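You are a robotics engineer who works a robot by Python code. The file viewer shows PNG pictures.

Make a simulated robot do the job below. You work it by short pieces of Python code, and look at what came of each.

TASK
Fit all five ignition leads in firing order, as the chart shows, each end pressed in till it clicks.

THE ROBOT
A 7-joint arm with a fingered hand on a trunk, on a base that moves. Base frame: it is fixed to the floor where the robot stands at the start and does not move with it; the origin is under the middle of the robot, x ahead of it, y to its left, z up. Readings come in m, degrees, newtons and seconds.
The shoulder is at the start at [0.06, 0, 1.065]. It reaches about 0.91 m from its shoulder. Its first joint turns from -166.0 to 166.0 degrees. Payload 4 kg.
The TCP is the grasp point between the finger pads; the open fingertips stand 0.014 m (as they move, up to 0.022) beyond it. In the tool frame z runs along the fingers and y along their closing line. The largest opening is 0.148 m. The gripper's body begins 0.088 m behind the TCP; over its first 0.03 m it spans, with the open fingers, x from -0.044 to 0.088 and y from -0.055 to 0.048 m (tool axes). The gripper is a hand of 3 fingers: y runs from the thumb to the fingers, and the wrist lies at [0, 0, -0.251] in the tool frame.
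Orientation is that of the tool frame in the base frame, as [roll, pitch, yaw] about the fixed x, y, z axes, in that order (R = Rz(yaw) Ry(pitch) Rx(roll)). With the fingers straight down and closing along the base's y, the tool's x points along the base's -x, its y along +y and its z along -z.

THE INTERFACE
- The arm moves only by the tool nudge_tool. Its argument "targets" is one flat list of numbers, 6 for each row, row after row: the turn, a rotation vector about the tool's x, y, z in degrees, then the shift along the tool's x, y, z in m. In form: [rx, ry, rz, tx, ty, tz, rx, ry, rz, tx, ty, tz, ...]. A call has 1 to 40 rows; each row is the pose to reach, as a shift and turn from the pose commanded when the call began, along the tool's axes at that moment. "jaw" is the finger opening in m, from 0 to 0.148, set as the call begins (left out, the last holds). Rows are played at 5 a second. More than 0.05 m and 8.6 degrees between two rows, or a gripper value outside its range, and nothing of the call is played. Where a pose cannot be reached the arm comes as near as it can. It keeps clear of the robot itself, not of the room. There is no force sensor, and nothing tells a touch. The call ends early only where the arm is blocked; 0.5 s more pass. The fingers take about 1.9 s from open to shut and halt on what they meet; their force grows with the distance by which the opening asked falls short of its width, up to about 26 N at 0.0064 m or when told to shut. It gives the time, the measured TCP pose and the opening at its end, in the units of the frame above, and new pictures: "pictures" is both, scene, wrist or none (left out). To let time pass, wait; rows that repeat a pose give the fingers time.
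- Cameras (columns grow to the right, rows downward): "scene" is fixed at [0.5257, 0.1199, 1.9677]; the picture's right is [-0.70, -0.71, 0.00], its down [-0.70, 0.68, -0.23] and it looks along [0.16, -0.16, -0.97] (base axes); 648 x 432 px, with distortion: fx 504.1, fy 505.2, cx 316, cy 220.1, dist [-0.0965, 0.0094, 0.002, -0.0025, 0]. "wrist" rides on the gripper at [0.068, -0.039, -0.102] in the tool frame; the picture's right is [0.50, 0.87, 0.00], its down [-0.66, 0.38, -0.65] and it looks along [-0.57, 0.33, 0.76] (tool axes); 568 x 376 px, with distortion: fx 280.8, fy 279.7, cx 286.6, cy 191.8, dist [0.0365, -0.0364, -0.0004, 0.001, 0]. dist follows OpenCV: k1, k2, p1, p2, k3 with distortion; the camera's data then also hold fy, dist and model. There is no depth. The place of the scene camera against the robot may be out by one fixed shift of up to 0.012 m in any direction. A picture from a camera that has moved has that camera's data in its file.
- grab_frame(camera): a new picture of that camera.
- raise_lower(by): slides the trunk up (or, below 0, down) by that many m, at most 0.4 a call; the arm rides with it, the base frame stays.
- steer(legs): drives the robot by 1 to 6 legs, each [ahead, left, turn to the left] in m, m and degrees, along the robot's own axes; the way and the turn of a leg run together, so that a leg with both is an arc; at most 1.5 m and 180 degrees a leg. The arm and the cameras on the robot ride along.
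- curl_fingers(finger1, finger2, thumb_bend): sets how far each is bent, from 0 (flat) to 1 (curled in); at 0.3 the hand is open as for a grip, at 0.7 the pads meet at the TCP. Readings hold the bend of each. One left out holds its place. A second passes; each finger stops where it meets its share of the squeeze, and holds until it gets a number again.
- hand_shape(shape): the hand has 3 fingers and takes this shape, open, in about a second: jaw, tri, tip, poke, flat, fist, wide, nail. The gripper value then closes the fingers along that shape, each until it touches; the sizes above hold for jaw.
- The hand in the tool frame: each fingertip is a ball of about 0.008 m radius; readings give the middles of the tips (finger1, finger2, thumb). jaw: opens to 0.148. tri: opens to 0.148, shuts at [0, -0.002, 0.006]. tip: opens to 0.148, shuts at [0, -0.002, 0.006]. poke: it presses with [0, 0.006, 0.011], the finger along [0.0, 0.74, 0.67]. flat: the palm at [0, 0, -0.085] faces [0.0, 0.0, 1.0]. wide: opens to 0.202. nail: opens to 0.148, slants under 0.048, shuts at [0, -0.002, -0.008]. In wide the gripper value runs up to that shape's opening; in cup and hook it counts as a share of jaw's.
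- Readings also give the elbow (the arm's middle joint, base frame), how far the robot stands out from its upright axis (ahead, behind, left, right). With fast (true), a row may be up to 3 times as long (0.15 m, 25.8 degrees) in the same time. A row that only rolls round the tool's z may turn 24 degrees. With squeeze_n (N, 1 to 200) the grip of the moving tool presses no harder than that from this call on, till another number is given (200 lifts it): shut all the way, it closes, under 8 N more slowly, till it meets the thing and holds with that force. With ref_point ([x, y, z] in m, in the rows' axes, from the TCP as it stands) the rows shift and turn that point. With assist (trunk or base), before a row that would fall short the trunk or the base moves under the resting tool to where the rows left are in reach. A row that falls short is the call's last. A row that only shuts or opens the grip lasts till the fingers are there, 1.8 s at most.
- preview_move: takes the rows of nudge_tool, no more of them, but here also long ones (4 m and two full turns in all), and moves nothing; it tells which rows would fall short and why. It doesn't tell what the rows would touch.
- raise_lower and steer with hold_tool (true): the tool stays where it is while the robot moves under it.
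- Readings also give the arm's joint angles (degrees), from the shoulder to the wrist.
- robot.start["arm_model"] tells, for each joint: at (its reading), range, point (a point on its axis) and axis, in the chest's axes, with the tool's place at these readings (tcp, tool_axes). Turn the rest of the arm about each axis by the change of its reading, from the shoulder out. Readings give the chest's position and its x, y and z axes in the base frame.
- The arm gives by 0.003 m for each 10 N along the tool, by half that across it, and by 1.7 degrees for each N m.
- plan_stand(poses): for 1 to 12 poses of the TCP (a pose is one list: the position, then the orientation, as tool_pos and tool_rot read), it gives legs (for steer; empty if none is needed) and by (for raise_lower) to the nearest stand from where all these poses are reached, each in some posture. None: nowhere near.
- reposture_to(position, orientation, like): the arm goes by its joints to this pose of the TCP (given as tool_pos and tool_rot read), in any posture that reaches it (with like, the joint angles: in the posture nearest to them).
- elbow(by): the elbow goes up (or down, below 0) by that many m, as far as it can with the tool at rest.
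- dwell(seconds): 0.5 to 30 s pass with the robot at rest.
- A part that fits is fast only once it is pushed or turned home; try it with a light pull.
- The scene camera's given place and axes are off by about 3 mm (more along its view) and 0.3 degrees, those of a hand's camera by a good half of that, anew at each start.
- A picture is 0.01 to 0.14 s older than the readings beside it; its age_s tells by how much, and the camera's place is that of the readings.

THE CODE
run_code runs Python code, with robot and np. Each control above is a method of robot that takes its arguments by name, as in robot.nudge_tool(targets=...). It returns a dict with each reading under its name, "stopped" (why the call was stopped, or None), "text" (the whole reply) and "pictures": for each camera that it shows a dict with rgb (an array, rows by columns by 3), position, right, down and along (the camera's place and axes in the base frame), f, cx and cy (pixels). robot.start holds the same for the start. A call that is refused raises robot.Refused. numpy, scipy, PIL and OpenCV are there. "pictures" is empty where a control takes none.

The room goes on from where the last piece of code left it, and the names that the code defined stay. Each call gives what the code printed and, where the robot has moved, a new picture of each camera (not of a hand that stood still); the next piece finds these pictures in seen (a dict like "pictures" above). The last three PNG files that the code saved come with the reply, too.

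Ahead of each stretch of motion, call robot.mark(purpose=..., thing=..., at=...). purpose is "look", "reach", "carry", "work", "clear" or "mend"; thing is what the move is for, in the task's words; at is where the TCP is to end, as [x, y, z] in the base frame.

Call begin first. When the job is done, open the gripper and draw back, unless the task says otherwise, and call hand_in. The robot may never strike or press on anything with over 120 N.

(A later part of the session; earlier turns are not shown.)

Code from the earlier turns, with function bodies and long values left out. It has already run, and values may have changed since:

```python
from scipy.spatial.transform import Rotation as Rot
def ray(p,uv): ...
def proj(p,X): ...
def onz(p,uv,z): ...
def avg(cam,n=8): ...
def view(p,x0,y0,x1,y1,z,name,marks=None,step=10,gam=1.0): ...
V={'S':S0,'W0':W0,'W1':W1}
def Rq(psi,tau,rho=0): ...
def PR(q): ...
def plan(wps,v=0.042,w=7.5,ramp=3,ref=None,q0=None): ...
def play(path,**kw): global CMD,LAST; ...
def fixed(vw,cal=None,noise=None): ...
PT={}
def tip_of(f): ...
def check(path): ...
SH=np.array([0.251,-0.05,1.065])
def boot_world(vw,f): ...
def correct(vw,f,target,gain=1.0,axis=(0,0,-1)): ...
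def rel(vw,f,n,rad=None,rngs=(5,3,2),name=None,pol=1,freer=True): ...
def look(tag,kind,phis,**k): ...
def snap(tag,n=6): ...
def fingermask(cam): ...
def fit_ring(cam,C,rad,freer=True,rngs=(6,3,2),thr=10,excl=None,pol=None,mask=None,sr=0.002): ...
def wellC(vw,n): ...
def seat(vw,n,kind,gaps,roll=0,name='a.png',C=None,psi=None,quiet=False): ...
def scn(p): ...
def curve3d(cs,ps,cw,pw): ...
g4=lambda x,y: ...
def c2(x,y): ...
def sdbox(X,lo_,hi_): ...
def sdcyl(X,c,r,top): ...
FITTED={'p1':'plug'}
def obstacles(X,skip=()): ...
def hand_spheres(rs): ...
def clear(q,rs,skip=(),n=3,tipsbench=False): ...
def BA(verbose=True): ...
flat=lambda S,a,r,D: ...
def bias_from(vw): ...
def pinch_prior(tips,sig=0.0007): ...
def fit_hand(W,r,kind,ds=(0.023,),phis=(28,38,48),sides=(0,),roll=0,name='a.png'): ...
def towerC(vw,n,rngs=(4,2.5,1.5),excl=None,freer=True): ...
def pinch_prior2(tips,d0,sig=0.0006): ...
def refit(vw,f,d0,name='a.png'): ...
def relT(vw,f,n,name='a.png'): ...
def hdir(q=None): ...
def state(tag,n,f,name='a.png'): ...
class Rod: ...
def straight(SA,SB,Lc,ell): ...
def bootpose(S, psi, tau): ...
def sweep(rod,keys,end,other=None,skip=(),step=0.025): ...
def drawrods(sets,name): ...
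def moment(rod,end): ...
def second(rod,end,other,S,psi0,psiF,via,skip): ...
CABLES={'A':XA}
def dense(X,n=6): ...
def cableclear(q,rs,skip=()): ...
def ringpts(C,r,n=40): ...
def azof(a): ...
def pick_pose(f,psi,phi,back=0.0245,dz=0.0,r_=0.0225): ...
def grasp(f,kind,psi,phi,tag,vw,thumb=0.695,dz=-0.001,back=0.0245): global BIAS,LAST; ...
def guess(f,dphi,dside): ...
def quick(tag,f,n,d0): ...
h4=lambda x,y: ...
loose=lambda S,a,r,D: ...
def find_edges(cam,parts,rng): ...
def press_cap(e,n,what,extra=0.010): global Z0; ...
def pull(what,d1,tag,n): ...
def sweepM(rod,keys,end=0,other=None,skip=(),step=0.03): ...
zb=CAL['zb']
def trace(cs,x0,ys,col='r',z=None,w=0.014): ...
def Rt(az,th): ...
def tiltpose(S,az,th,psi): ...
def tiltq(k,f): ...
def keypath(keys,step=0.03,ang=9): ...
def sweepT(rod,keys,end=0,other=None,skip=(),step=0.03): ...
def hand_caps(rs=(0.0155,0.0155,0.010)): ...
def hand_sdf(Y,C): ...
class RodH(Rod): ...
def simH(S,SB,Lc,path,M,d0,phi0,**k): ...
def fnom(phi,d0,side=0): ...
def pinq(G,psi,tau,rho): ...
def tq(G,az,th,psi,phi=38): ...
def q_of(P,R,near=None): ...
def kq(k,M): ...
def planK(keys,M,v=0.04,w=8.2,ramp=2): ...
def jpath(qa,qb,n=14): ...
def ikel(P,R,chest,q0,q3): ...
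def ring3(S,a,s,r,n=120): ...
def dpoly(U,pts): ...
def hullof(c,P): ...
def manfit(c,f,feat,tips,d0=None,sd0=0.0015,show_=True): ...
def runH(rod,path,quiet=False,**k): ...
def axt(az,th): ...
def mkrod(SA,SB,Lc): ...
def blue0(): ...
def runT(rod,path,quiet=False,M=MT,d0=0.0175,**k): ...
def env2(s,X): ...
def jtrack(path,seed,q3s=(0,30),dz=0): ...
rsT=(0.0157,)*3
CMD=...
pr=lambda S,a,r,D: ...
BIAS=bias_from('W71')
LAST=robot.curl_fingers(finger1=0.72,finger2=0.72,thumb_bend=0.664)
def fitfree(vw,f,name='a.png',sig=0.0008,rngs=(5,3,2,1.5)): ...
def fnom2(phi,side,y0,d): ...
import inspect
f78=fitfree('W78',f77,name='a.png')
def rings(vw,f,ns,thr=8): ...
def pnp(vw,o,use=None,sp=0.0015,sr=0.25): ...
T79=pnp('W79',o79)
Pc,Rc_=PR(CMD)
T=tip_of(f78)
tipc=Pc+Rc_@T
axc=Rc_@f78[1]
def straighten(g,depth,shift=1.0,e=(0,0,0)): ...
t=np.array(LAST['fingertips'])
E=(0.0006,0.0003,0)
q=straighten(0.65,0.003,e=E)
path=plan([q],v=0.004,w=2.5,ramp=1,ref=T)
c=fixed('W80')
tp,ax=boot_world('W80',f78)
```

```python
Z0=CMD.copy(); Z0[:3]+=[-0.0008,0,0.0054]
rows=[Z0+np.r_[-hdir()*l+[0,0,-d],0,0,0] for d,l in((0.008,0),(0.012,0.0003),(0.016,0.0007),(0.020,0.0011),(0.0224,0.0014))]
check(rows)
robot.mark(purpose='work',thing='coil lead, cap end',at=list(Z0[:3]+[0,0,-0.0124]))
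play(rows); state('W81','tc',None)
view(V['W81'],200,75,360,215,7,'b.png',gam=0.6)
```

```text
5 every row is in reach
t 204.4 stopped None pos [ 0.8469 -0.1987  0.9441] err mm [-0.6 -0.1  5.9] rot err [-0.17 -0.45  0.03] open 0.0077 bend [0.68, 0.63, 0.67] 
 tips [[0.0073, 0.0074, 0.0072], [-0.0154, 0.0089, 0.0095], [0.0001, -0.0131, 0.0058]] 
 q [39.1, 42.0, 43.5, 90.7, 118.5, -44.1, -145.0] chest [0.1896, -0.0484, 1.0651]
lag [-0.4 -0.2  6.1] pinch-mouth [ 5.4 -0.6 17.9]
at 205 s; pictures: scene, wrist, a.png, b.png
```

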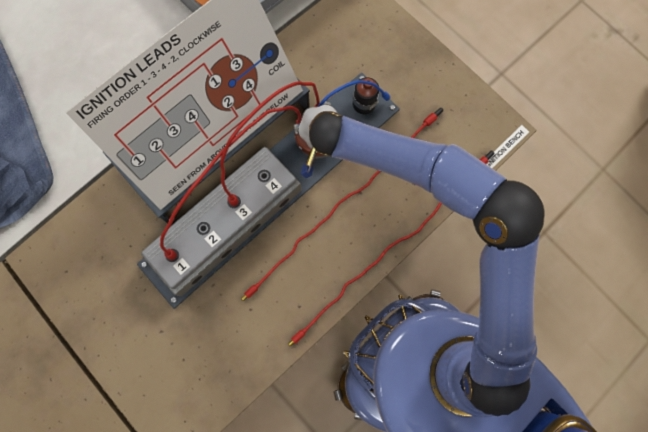

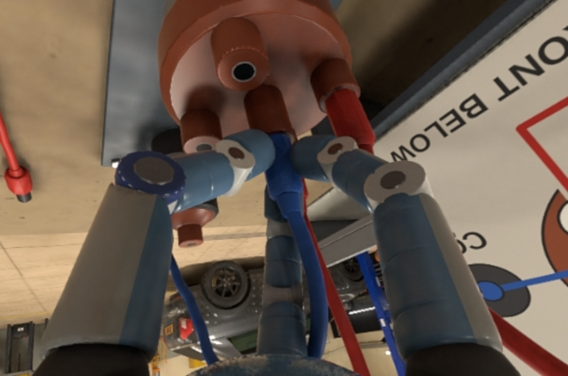

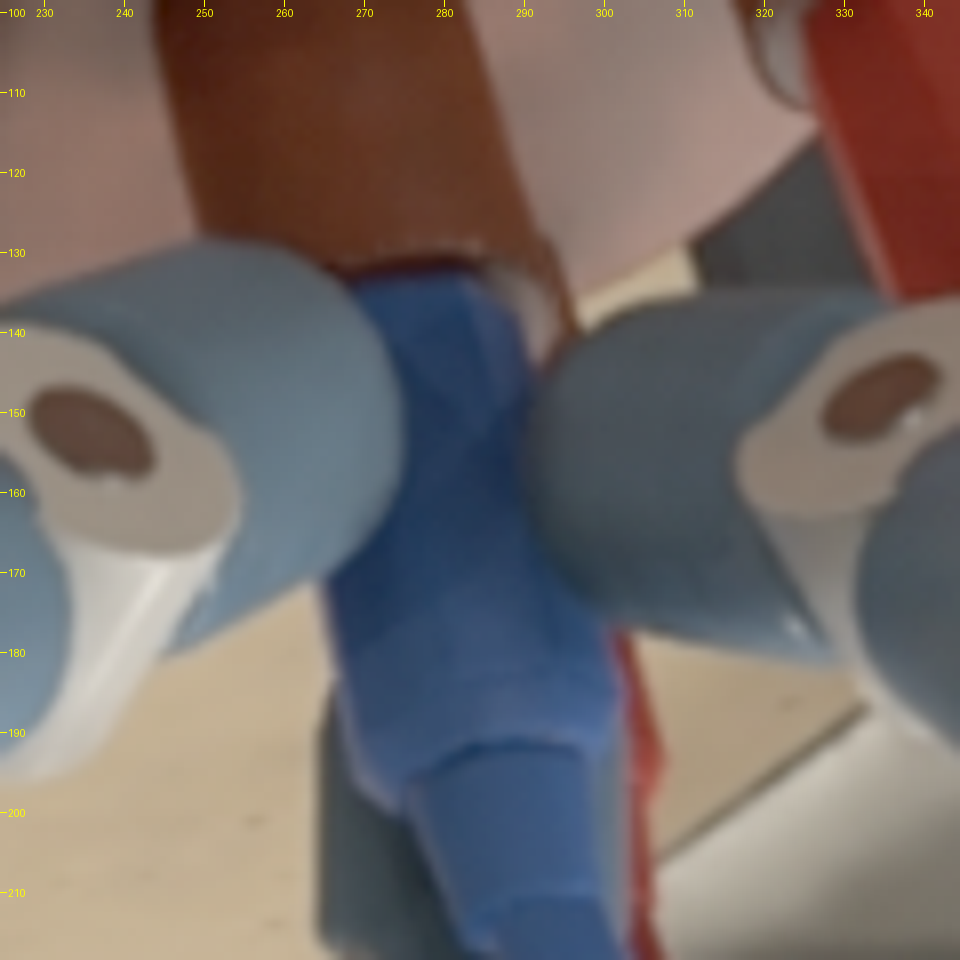

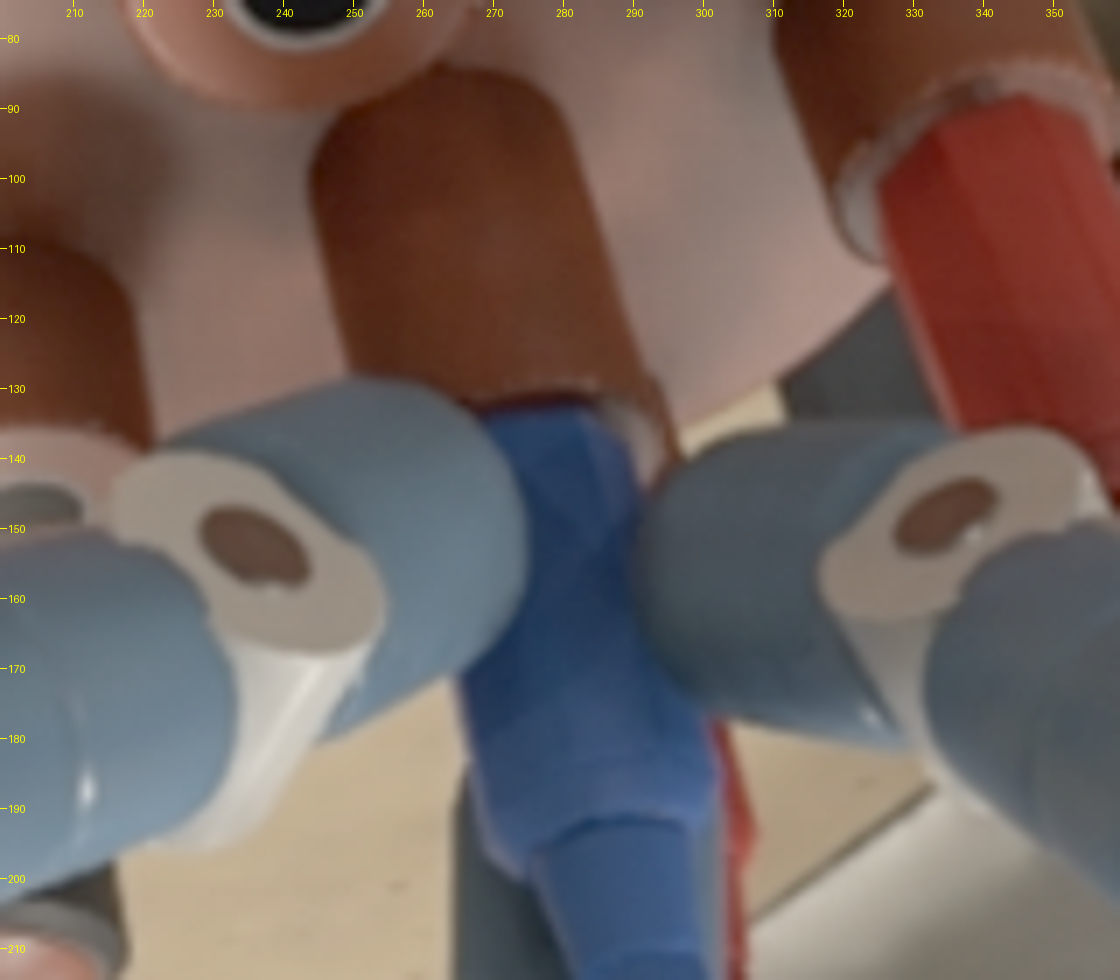

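```python
pull('coil lead, cap end',0.0115,'W82','tc')
view(V['W82'],200,75,360,215,7,'b.png',gam=0.6)
```

```text
t 205.8 stopped None pos [ 0.8492 -0.2001  0.9472] err mm [ 0.3 -1.3 -1.9] rot err [ 0.17 -0.1   0.03] open 0.0094 bend [0.68, 0.64, 0.66] 
 tips [[0.0089, 0.0062, 0.007], [-0.0143, 0.0067, 0.0105], [0.0, -0.0158, 0.0069]] 
 q [39.3, 42.1, 44.2, 89.7, 119.6, -45.3, -146.2] chest [0.1913, -0.0499, 1.0644]
lag [ 0.9 -2.2 -0.9] pinch-mouth [ 6.9 -1.5 20.2]
at 206 s; pictures: scene, wrist, a.png, b.png
```

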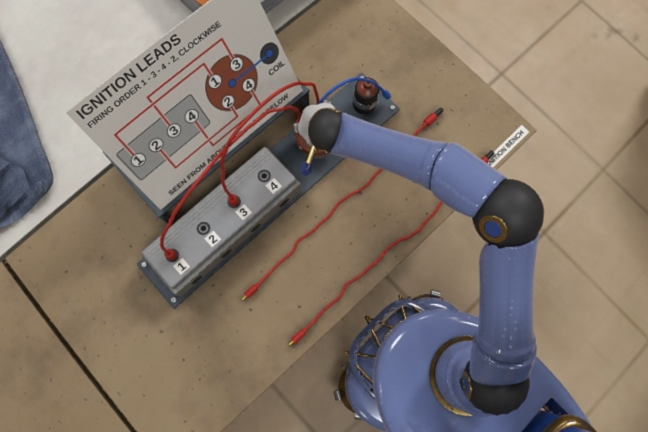

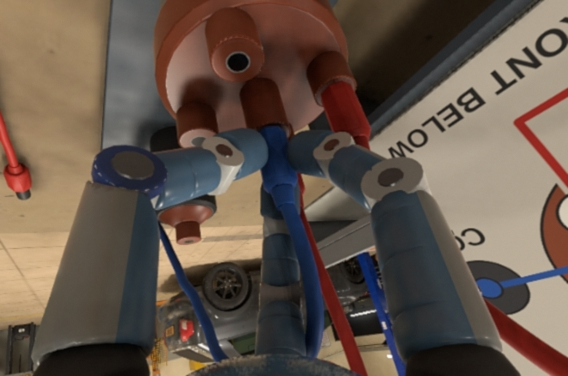

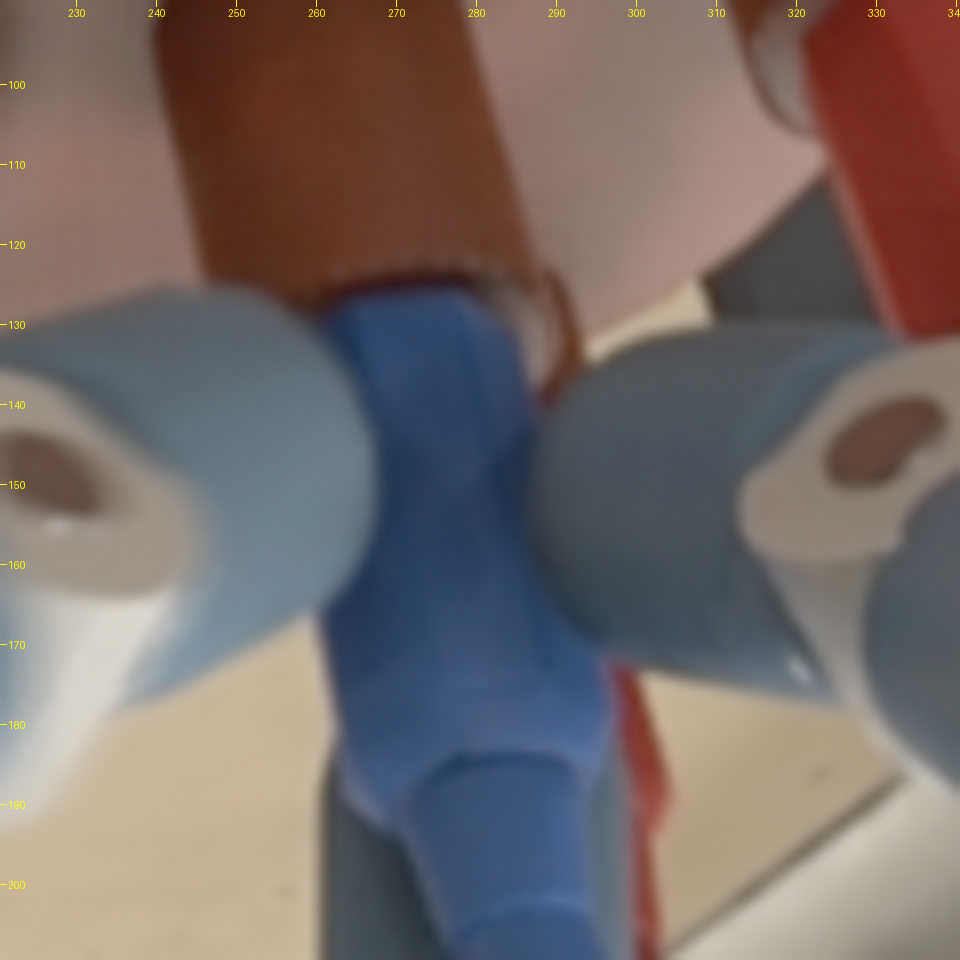

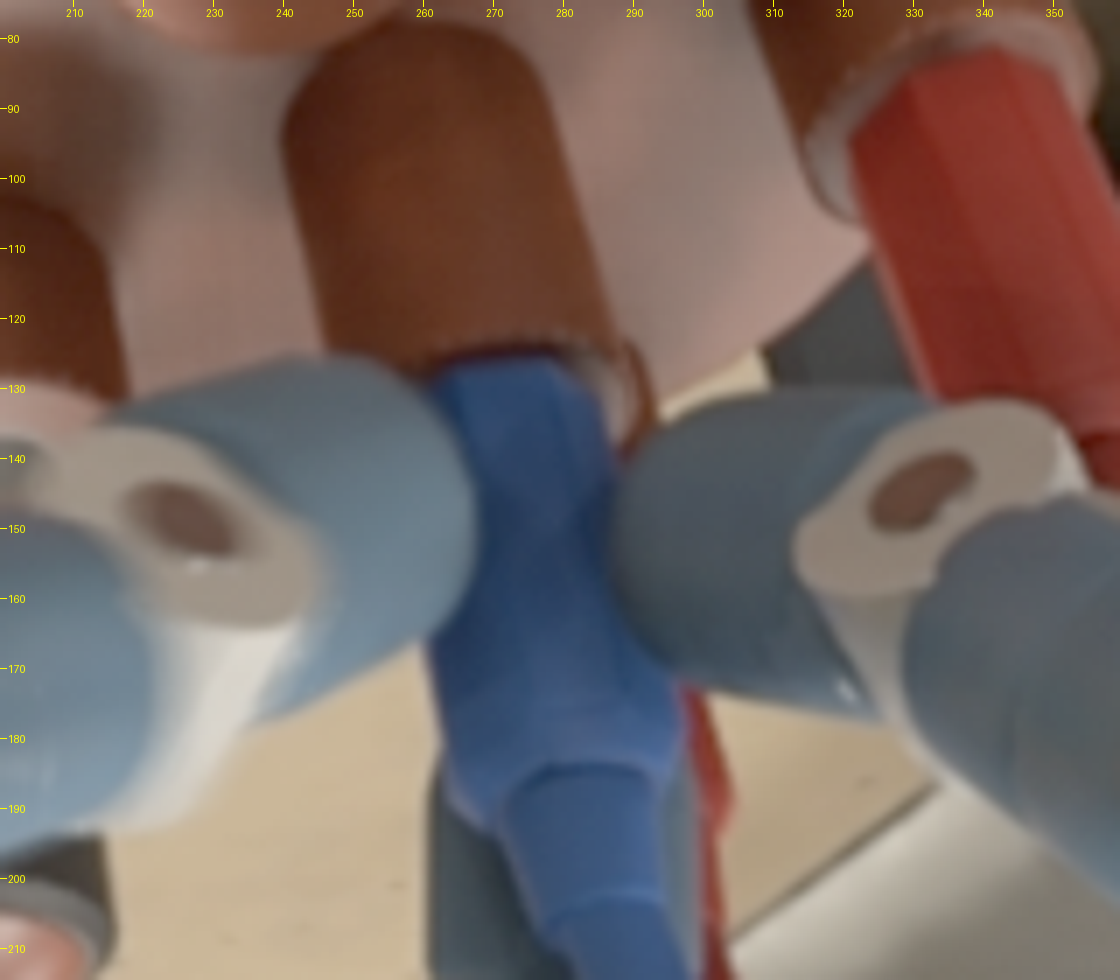

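```python
FITTED['tc']='cap'
a=CMD.copy(); a[:3]+=[0,-0.0008,-0.002]
b=a.copy(); b[:3]+=[-0.0005,-0.0015,0.001]
c_=b.copy(); c_[:3]+=[-0.002,0,0.014]
d=c_.copy(); d[:3]+=[-0.022,0,0.014]; d[4]=-27
e_=d.copy(); e_[:3]+=[-0.035,-0.012,0.012]; e_[4]=-36; e_[5]=6
path=[a,b]+list(plan([c_,d,e_],v=0.018,w=4,ramp=2,q0=b)); check(path)
robot.mark(purpose='clear',thing='coil lead, cap end',at=list(e_[:3]))
play(path,jaw=0.022)
snap('W83',6); S83=avg('scene',8)
view(V['W83'],0,0,568,376,2,'a.png',step=50,gam=0.7)
view(S83,270,40,470,180,6,'c.png',step=20)
```

```text
9 every row is in reach
t 209.0 stopped None pos [ 0.7882 -0.2129  0.9882] err mm [-1.2  0.2  0.1] rot err [ 0.11  0.09 -0.2 ] open 0.0222 bend [0.64, 0.64, 0.64] 
 tips [[0.017, 0.0097, 0.0066], [-0.0158, 0.0087, 0.0054], [0.0006, -0.0189, 0.0063]] 
 q [59.3, 27.2, 51.2, 111.2, 122.7, -22.1, -145.0] chest [0.1896, -0.049, 1.0642]
at 209 s; pictures: scene, wrist, a.png, c.png
```

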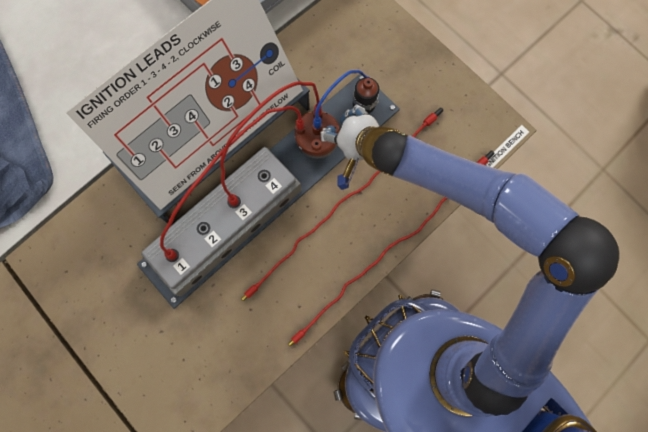

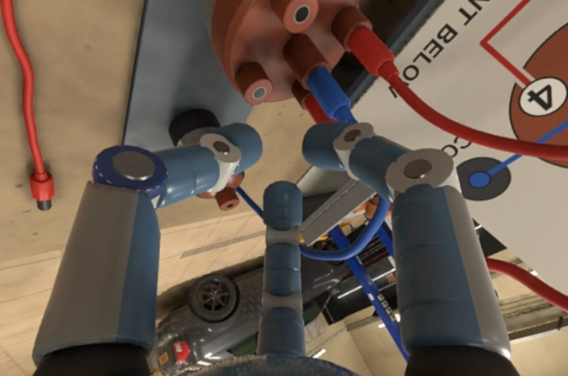

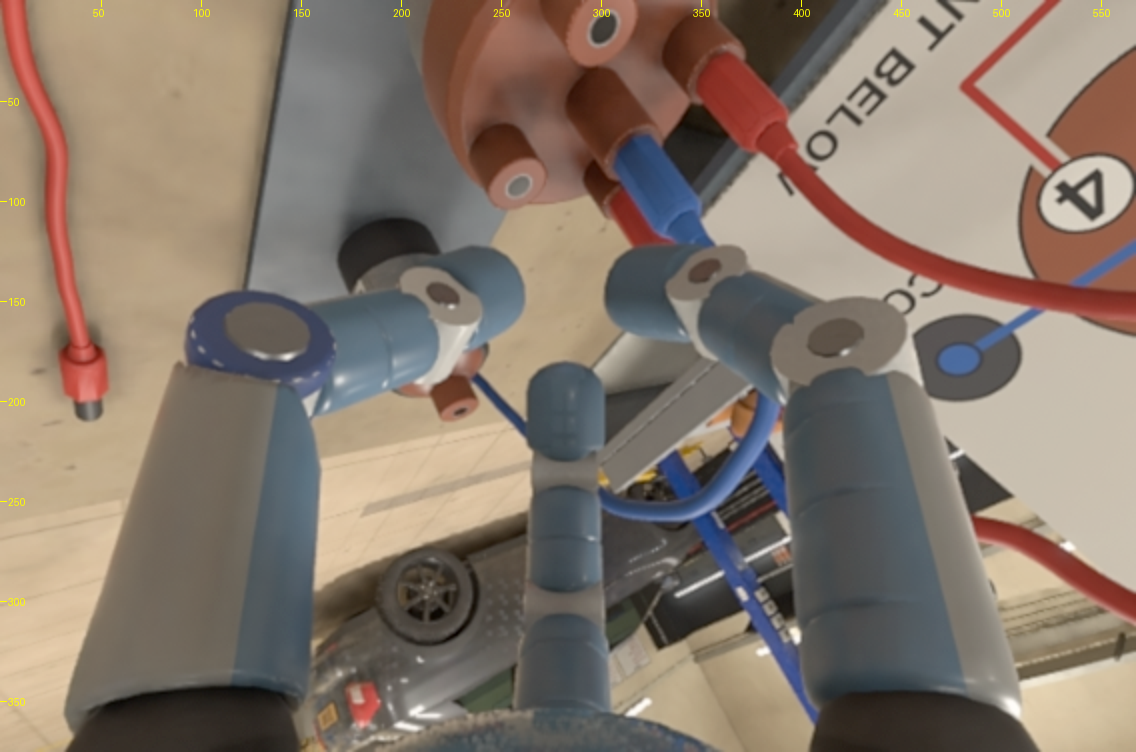

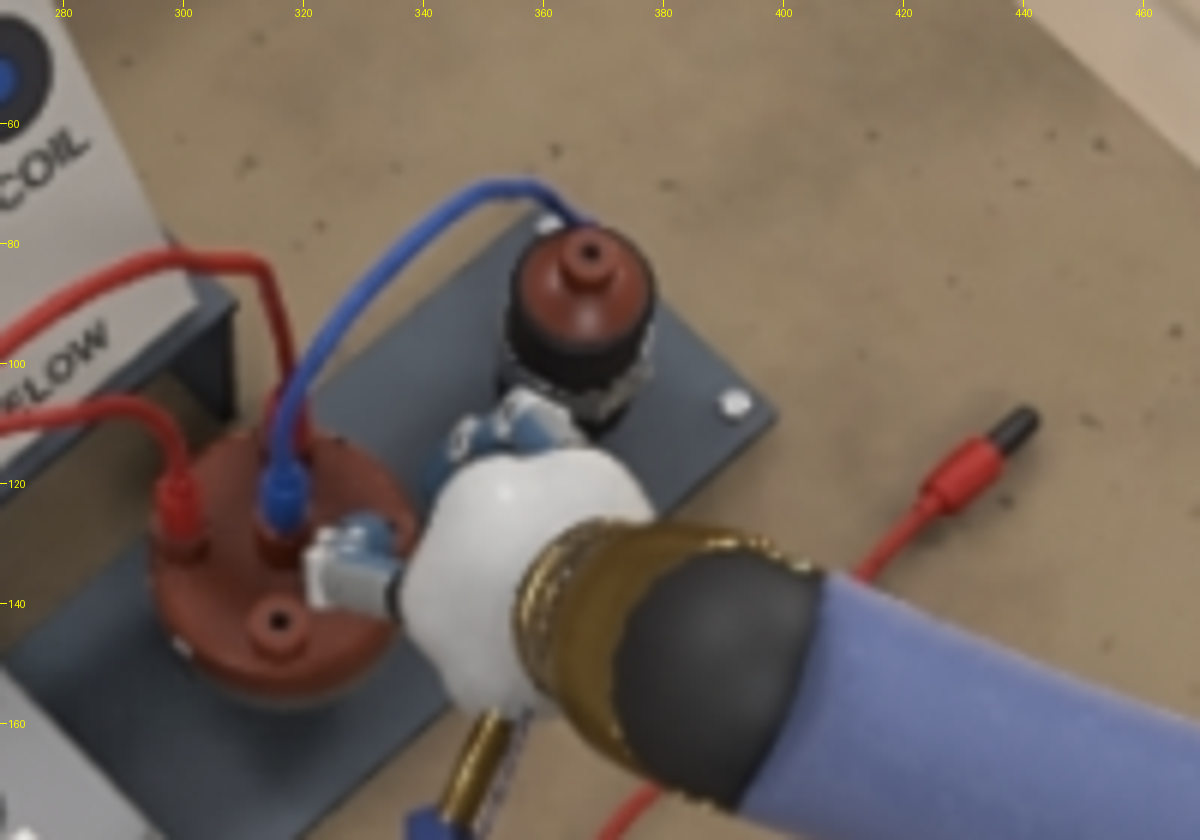

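```python
cs=scn(S83); cw=fixed('W83')
view(V['W83'],190,150,410,290,6,'a.png',step=10,gam=0.7)
view(S83,340,55,400,115,16,'b.png',step=5,gam=0.7)
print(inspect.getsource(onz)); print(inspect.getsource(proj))
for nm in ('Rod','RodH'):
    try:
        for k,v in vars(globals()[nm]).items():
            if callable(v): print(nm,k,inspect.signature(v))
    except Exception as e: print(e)
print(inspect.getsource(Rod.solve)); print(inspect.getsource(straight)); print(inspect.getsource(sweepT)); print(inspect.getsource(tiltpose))
```

```text
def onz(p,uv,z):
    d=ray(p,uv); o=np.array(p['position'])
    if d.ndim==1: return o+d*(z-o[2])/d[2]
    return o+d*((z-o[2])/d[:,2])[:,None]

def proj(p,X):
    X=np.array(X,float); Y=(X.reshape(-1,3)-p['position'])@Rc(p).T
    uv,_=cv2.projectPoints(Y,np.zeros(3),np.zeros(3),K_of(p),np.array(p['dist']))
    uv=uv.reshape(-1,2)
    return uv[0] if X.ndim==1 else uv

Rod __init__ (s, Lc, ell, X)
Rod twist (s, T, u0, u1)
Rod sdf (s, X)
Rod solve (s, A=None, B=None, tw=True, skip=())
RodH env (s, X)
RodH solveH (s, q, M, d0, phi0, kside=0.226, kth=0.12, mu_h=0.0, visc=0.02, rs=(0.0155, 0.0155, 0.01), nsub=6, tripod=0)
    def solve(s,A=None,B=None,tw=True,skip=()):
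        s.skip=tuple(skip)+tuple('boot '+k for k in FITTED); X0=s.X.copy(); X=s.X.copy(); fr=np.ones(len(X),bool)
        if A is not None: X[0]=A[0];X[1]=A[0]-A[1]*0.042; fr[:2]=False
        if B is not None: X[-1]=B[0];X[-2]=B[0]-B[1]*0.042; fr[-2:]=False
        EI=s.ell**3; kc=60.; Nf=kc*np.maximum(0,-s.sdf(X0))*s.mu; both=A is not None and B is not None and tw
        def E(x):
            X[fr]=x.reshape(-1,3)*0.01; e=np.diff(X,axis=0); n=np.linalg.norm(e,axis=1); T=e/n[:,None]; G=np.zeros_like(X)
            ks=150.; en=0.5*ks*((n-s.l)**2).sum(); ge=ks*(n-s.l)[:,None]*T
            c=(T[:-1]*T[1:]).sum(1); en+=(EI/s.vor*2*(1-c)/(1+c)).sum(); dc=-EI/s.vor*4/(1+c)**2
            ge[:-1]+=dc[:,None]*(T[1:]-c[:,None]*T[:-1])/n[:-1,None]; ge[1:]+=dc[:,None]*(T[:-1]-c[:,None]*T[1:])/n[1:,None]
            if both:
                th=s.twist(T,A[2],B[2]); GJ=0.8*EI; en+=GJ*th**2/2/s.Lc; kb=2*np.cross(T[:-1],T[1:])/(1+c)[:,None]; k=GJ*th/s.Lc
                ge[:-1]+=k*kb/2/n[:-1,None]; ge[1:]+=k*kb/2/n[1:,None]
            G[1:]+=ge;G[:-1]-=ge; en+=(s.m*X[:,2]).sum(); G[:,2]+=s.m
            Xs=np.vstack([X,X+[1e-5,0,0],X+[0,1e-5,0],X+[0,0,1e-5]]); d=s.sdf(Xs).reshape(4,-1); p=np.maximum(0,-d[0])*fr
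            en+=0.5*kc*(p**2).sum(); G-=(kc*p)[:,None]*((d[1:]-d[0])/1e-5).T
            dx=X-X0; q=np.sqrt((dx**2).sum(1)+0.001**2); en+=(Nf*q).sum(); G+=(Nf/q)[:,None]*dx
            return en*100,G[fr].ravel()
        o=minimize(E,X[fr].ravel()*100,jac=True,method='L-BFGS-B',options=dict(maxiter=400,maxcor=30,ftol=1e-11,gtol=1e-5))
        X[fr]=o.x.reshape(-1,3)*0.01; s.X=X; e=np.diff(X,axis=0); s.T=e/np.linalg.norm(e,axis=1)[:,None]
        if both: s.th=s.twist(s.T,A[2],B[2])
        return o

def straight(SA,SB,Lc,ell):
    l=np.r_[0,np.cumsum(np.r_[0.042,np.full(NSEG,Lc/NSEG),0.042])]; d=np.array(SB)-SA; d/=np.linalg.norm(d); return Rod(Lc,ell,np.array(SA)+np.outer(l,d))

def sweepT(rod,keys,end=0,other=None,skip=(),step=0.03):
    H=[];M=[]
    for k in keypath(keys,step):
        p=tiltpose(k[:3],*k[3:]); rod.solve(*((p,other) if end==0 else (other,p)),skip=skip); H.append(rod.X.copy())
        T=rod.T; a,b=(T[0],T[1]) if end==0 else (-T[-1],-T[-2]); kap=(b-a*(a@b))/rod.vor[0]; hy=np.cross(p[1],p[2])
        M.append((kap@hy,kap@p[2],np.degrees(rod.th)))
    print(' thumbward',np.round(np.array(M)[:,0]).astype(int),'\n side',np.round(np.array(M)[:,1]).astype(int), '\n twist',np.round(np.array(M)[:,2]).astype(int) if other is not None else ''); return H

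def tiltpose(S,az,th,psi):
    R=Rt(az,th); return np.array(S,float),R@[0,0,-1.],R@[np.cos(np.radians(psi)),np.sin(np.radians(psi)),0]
at 209 s; pictures: a.png, b.png
```

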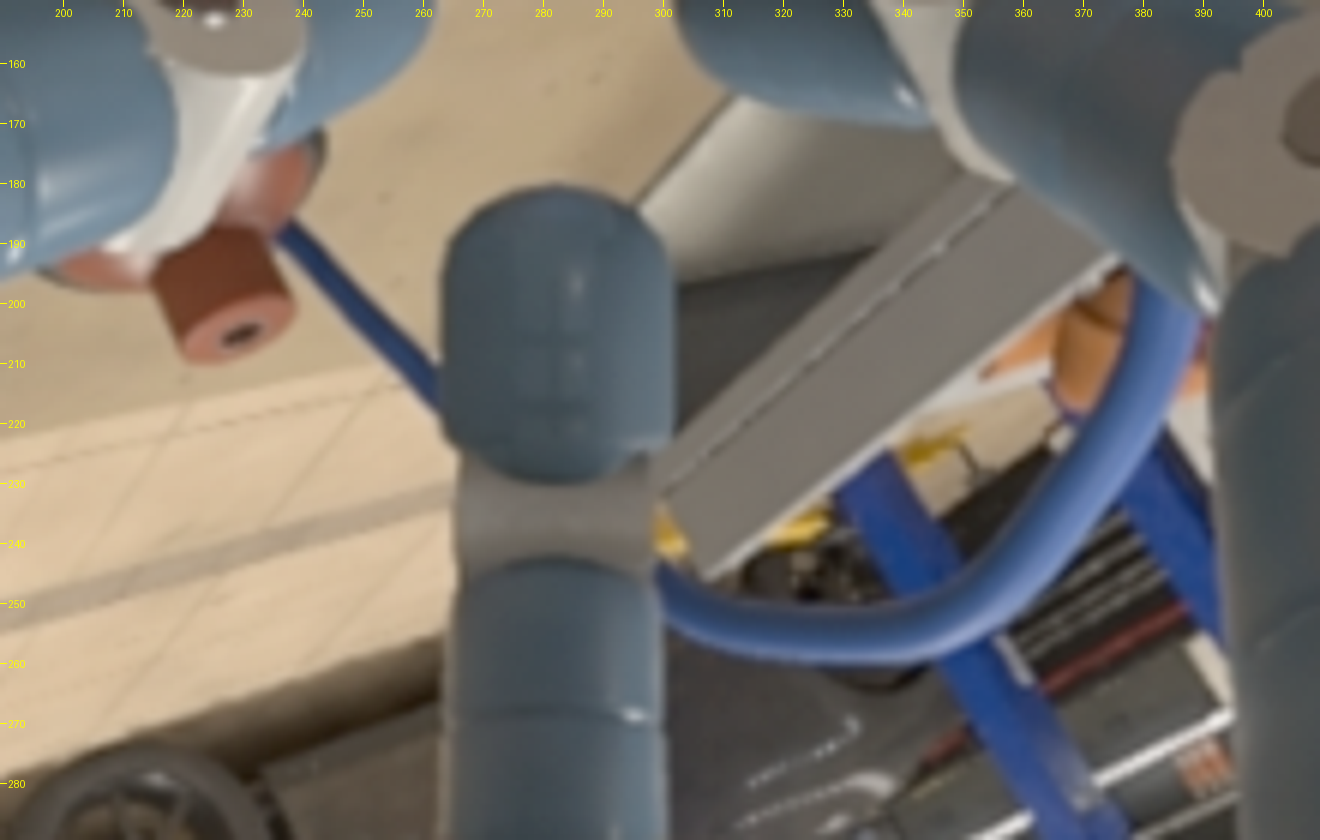

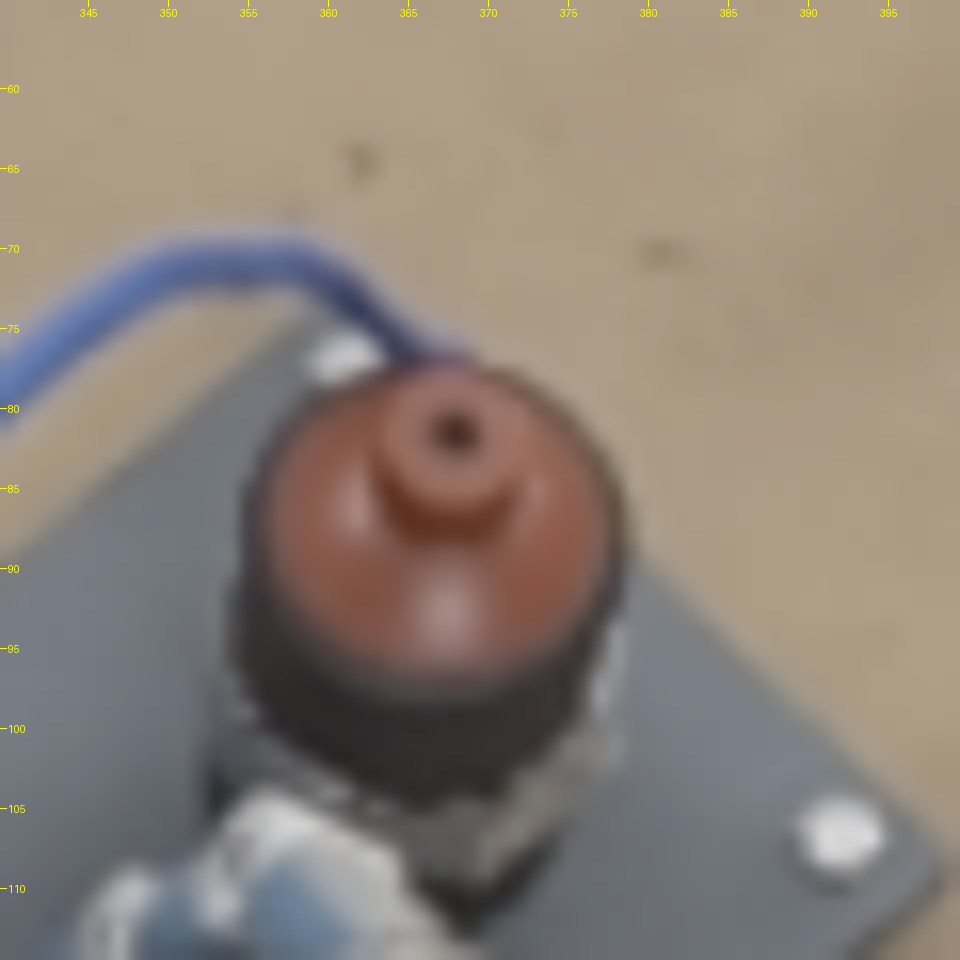

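```python
Uw=np.array([(383,201),(378,215),(369,229),(360,241),(350,250),(340,255),(325,256),(310,254),(300,248),(262,215),(250,201),(237,187.5)],float)
Us=np.array([(316.5,116),(317,110),(319,104),(323,97),(329,89),(335,83),(341,78),(346,73.5),(351,71),(357,70.7),(361,73),(365,77),(368,80),(372,85)],float)
def tri_curve(cw,Uw,cs,Us):
    from scipy.interpolate import interp1d
    s=np.r_[0,np.cumsum(np.linalg.norm(np.diff(Us,axis=0),axis=1))]; D=interp1d(s,Us,axis=0)(np.linspace(0,s[-1],400)); out=[]
    for u in Uw:
        d=ray(cw,u); d=d/np.linalg.norm(d); ts=np.linspace(0.06,0.5,900); X=cw['position']+np.outer(ts,d); uv=proj(cs,X)
        dd=np.linalg.norm(uv[:,None]-D[None],axis=2).min(1); i=dd.argmin(); out.append(X[i]); print(u,np.round(X[i],4),round(dd[i],2),np.round(uv[i],1))
    return np.array(out)
XB=tri_curve(cw,Uw,cs,Us)
L=np.linalg.norm(np.diff(np.vstack([PT['tc']+[0,0,0.042],XB]),axis=0),axis=1).cumsum(); print(L)
```

```text
[383. 201.] [ 0.8564 -0.2204  1.0137] 0.06 [320.9 100.7]
[378. 215.] [ 0.8582 -0.2299  1.0183] 0.08 [323.6  96.2]
[369. 229.] [ 0.8597 -0.2425  1.0219] 0.03 [327.4  91.1]
[360. 241.] [ 0.8602 -0.2544  1.025 ] 0.04 [331.4  86.6]
[350. 250.] [ 0.8601 -0.2661  1.0262] 0.08 [335.5  82.7]
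[340. 255.] [ 0.8604 -0.2773  1.0252] 0.09 [339.1  79.5]
[325. 256.] [ 0.8622 -0.2935  1.0193] 0.1 [343.8  75.5]
[310. 254.] [ 0.8639 -0.3099  1.0106] 0.06 [348.5  72.2]
[300. 248.] [ 0.8659 -0.3199  1.0008] 0.08 [350.9  71. ]
[262. 215.] [ 0.8719 -0.3563  0.9461] 0.07 [358.6  71.7]
[250. 201.] [ 0.8757 -0.3698  0.9202] 0.07 [360.6  72.7]
[237.  187.5] [ 0.8766 -0.3826  0.8925] 0.06 [363.1  75.1]
[0.0511 0.0619 0.075  0.0873 0.0991 0.1103 0.1276 0.1463 0.1605 0.2265 0.2559 0.2864]
at 209 s; pictures: none, as the robot has not moved
```

```python
print(LAST['text'])
print([ (j['range']) for j in robot.start['arm_model']['joints']] if 'joints' in robot.start['arm_model'] else robot.start['arm_model'])
print(SH)
view(S83,330,180,648,432,4,'a.png',step=20)
```

```text
t: 209.0
tool_pos: [0.7882, -0.2129, 0.9882]
tool_rot: [144.1, 5.9, 83.6]
opening: 0.0222
shape: jaw
bend: [0.64, 0.64, 0.64]
fingertips: [[0.017, 0.0097, 0.0066], [-0.0158, 0.0087, 0.0054], [0.0006, -0.0189, 0.0063]]
joint angles: [59.3, 27.2, 51.2, 111.2, 122.7, -22.1, -145.0]
elbow: [0.3667, -0.1807, 1.3589]
joints allow a turn about the tool's z of: [350.0, -40.0]
trunk travel left (down, up): [-0.5, 0.09]
robot x, y, heading: [0.1917, -0.0457, -0.1]
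stands out: [0.626, 0.341, 0.315, 0.306]
chest position: [0.1896, -0.049, 1.0642]
chest axes: [[1.0, 0.0006, 0.0001], [-0.0006, 1.0, 0.0], [-0.0001, 0.0, 1.0]]
{'at': [-16.72, -4.58, -18.41, 97.66, -1.44, 86.68, -91.55], 'range': [[-164.0, 164.0], [-84.0, 118.0], [-147.0, 147.0], [2.0, 147.0], [-164.0, 164.0], [-115.0, 115.0], [-172.0, 172.0]], 'point': [[0.06, -0.0001, -0.1617], [0.06, -0.0001, 0.0002], [0.0523, -0.0024, 0.1009], [0.0707, -0.0089, 0.3385], [0.176, -0.0127, 0.3689], [0.3955, -0.0186, 0.3562], [0.3955, -0.0186, 0.2862]], 'axis': [[0.0, 0.0001, -1.0], [-0.2877, 0.9577, 0.0001], [-0.0764, -0.023, 0.9968], [0.0284, 0.9993, 0.0253], [0.998, -0.0269, -0.0579], [0.027, 0.9996, 0.0001], [0.0, 0.0001, -1.0]], 'slides': [False, False, False, False, False, False, False], 'tcp': [0.3955, -0.0186, 0.1055], 'tool_axes': [[-1.0, 0.0, 0.0], [0.0, 1.0, 0.0001], [0.0, 0.0001, -1.0]]}
[ 0.251 -0.05   1.065]
at 209 s; pictures: a.png
```

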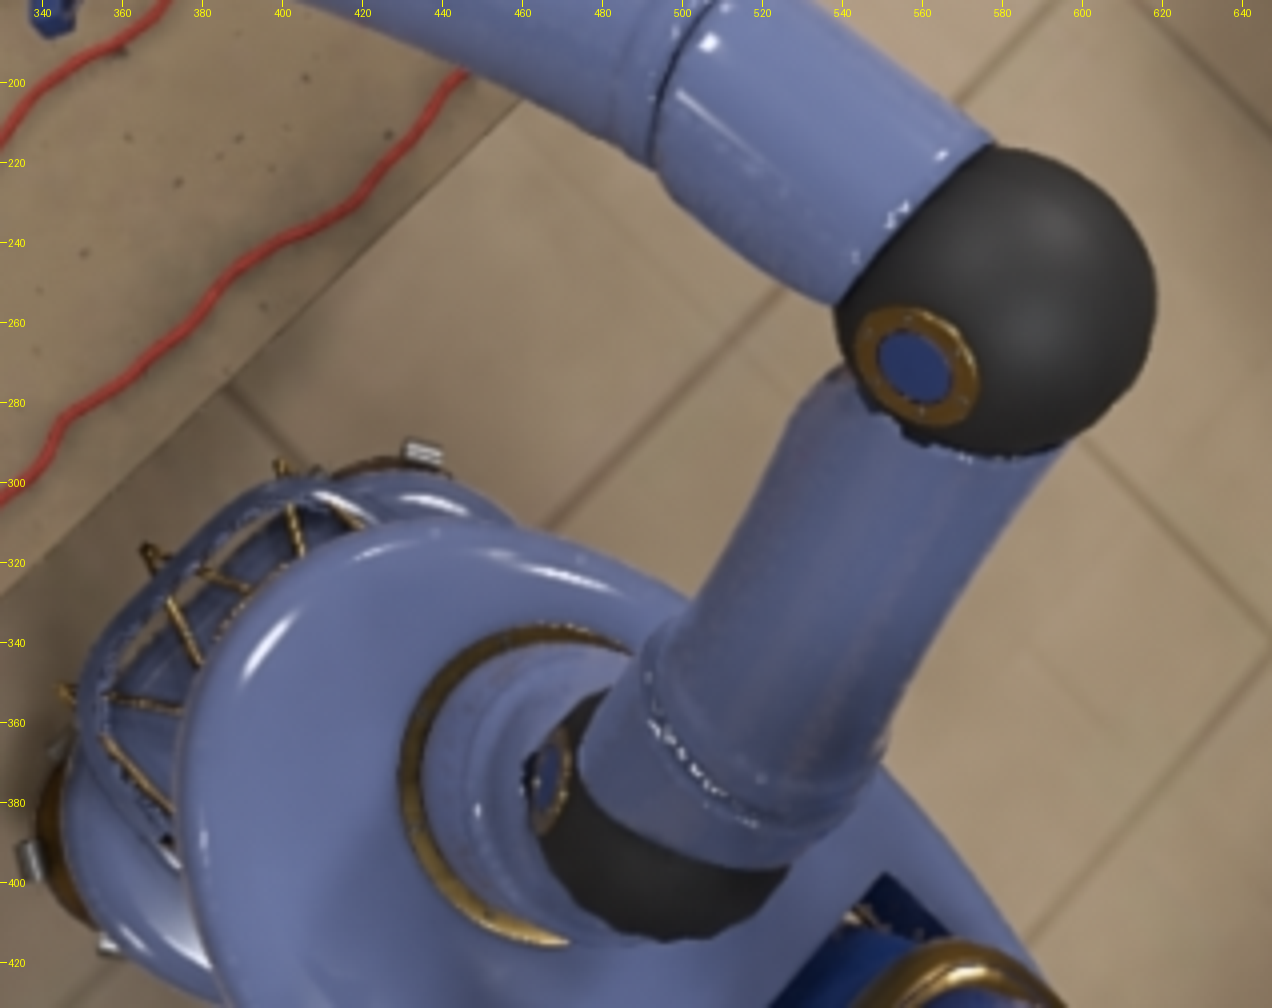

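```python
for u in ((272,432),(400,278),(535,131),(430,0)): print(u,np.round(onz(cs,np.array(u,float),zb),3))
print('plate corners',[np.round(onz(cs,np.array(u,float),0.807),3) for u in ((399,109),(361,72))])
dirn=XB[-1]-XB[-3]; dirn/=np.linalg.norm(dirn); print(dirn)
aT=np.array([0.03,-0.33,-0.94]); aT/=np.linalg.norm(aT)
ST=XB[-1]+0.034*(dirn+aT)/2+0.042*aT; print('shoulder',ST,'tip',ST+aT*0.0124)
CABLES['blue']=np.vstack([PT['tc'],PT['tc']+[0,0,0.042],XB,ST-aT*0.042,ST])
def gpose(S,a,gapaz,phi,d0=0.020,M=np.array([0,-0.001,0.007]),side=0):
    """tool pose holding a boot (shoulder S, axis a) with the f1-f2 gap toward world azimuth gapaz"""
    g=np.array([np.cos(np.radians(gapaz)),np.sin(np.radians(gapaz)),0]); g=g-a*(g@a); g/=np.linalg.norm(g)
    z=a*np.cos(np.radians(phi))+g*np.sin(np.radians(phi)); y=g*np.cos(np.radians(phi))-a*np.sin(np.radians(phi)); R=np.c_[np.cross(y,z),y,z]
    if side: R=R@Rot.from_euler('y',-side,degrees=True).as_matrix()
    return q_of(S-a*d0-R@M,R,gapaz+90)
for gap in (70,85,100,115,130):
    for phi in (20,28,36):
        q=gpose(ST,aT,gap,phi); W=np.array(q[:3])+Rq(*q[3:])@[0,0,-0.251]
        print(gap,phi,np.round(q,3),'wrist',np.round(W,3),clear(q,(0.022,)*3,n=2),cableclear(q,(0.022,)*3)[0])
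```

```text
(272, 432) [0.447 0.33  0.801]
(400, 278) [ 0.484 -0.114  0.801]
(535, 131) [ 0.495 -0.631  0.801]
(430, 0) [ 0.94  -0.724  0.801]
plate corners [array([ 0.776, -0.419,  0.807]), array([ 0.915, -0.425,  0.807])]
[ 0.0788 -0.4397 -0.8947]
shoulder [ 0.8797 -0.4096  0.8217] tip [ 0.8801 -0.4137  0.81  ]
70 20 [  0.878  -0.402   0.848 160.     -2.492   8.534] wrist [ 0.84  -0.4    1.095] [(-33.2, 'coilb', 'f11'), (-17.9, 'co', 'f11')] (9.8, 'blue', 'palm')
70 28 [  0.878  -0.403   0.848 160.    -10.492   8.534] wrist [ 0.828 -0.433  1.092] [(-28.2, 'coilb', 'f11'), (-12.9, 'co', 'f11')] (13.3, 'blue', 'f10')
70 36 [  0.878  -0.404   0.847 160.    -18.492   8.534] wrist [ 0.817 -0.467  1.083] [(-22.8, 'coilb', 'f11'), (-7.5, 'co', 'f11')] (12.3, 'blue', 'f20')
85 20 [  0.879  -0.402   0.848 175.     -0.9     3.57 ] wrist [ 0.863 -0.405  1.098] [(-23.0, 'coilb', 'f11'), (-7.7, 'co', 'f11')] (11.1, 'blue', 'palm')
85 28 [  0.879  -0.403   0.848 175.     -8.9     3.57 ] wrist [ 0.86  -0.44   1.095] [(-18.1, 'coilb', 'f11'), (-2.8, 'co', 'f11')] (13.3, 'blue', 'f10')
85 36 [  0.879  -0.404   0.848 175.    -16.9     3.57 ] wrist [ 0.857 -0.475  1.087] [(-13.2, 'coilb', 'f11'), (2.1, 'co', 'f11')] (12.3, 'blue', 'f20')
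100 20 [  0.879  -0.402   0.848 190.     -0.653  -1.692] wrist [ 0.887 -0.404  1.098] [(-12.7, 'coilb', 'f11'), (1.3, 'co', 'f12')] (11.7, 'blue', 'palm')
100 28 [  0.879  -0.403   0.848 190.     -8.653  -1.692] wrist [ 0.893 -0.439  1.096] [(-8.2, 'coilb', 'f11'), (7.1, 'co', 'f11')] (13.3, 'blue', 'f20')
100 36 [  0.88   -0.404   0.848 190.    -16.653  -1.692] wrist [ 0.899 -0.474  1.088] [(-4.7, 'coilb', 'f10'), (10.6, 'co', 'f10')] (12.3, 'blue', 'f10')
115 20 [  0.88   -0.402   0.848 205.     -1.772  -6.811] wrist [ 0.91  -0.396  1.097] [(-2.9, 'coilb', 'f11'), (9.6, 'co', 'f12')] (11.9, 'blue', 'palm')
115 28 [  0.88   -0.403   0.848 205.     -9.772  -6.811] wrist [ 0.925 -0.429  1.093] [(0.5, 'coilb', 'f10'), (15.8, 'co', 'f10')] (13.3, 'blue', 'f10')
115 36 [  0.88   -0.404   0.847 205.    -17.772  -6.811] wrist [ 0.938 -0.461  1.085] [(2.7, 'coilb', 'f10'), (18.0, 'co', 'f10')] (12.3, 'blue', 'f20')
130 20 [  0.88   -0.402   0.847 220.     -4.158 -11.377] wrist [ 0.929 -0.384  1.093] [(5.9, 'coilb', 'f11'), (16.9, 'co', 'f12')] (11.4, 'blue', 'palm')
130 28 [  0.881  -0.402   0.847 220.    -12.158 -11.377] wrist [ 0.952 -0.412  1.088] [(7.8, 'coilb', 'f10'), (21.4, 'plate', 'th0')] (13.3, 'blue', 'f10')
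130 36 [  0.881  -0.403   0.847 220.    -20.158 -11.377] wrist [ 0.972 -0.44   1.078] [(8.3, 'coilb', 'f10'), (18.5, 'plate', 'th0')] (12.3, 'blue', 'f10')
at 209 s; pictures: none, as the robot has not moved
```

```python
p0=robot.start['pictures']; print(p0.keys(), p0['wrist']['position'], p0['wrist']['along'], robot.start.get('stands out'))
view(p0['wrist'],0,0,568,376,2,'a.png',step=50,gam=0.7)
view(p0['scene'],0,0,648,432,2,'b.png',step=50,gam=0.7)
for k,v in V.items():
    if v['position'][0]<0.55: print(k,np.round(v['position'],2),np.round(v['along'],2))
```

```text
dict_keys(['scene', 'wrist']) [ 0.3274 -0.0562  1.2736] [ 0.566   0.3261 -0.7571] [0.478, 0.285, 0.315, 0.261]
S [0.53 0.12 1.97] [ 0.16 -0.16 -0.97]
W0 [ 0.33 -0.06  1.27] [ 0.57  0.33 -0.76]
W1 [ 0.52 -0.1   1.27] [ 0.57  0.33 -0.76]
S54 [0.53 0.12 1.97] [ 0.16 -0.16 -0.97]
S55 [0.53 0.12 1.97] [ 0.16 -0.16 -0.97]
S57 [0.53 0.12 1.97] [ 0.16 -0.16 -0.97]
W58 [0.54 0.01 0.94] [ 0.49 -0.5  -0.71]
W59 [0.54 0.   0.91] [ 0.49 -0.51 -0.71]
S61 [0.53 0.12 1.97] [ 0.16 -0.16 -0.97]
S63 [0.53 0.12 1.97] [ 0.16 -0.16 -0.97]
S65 [0.53 0.12 1.97] [ 0.16 -0.16 -0.97]
S67 [0.53 0.12 1.97] [ 0.16 -0.16 -0.97]
at 209 s; pictures: a.png, b.png
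```

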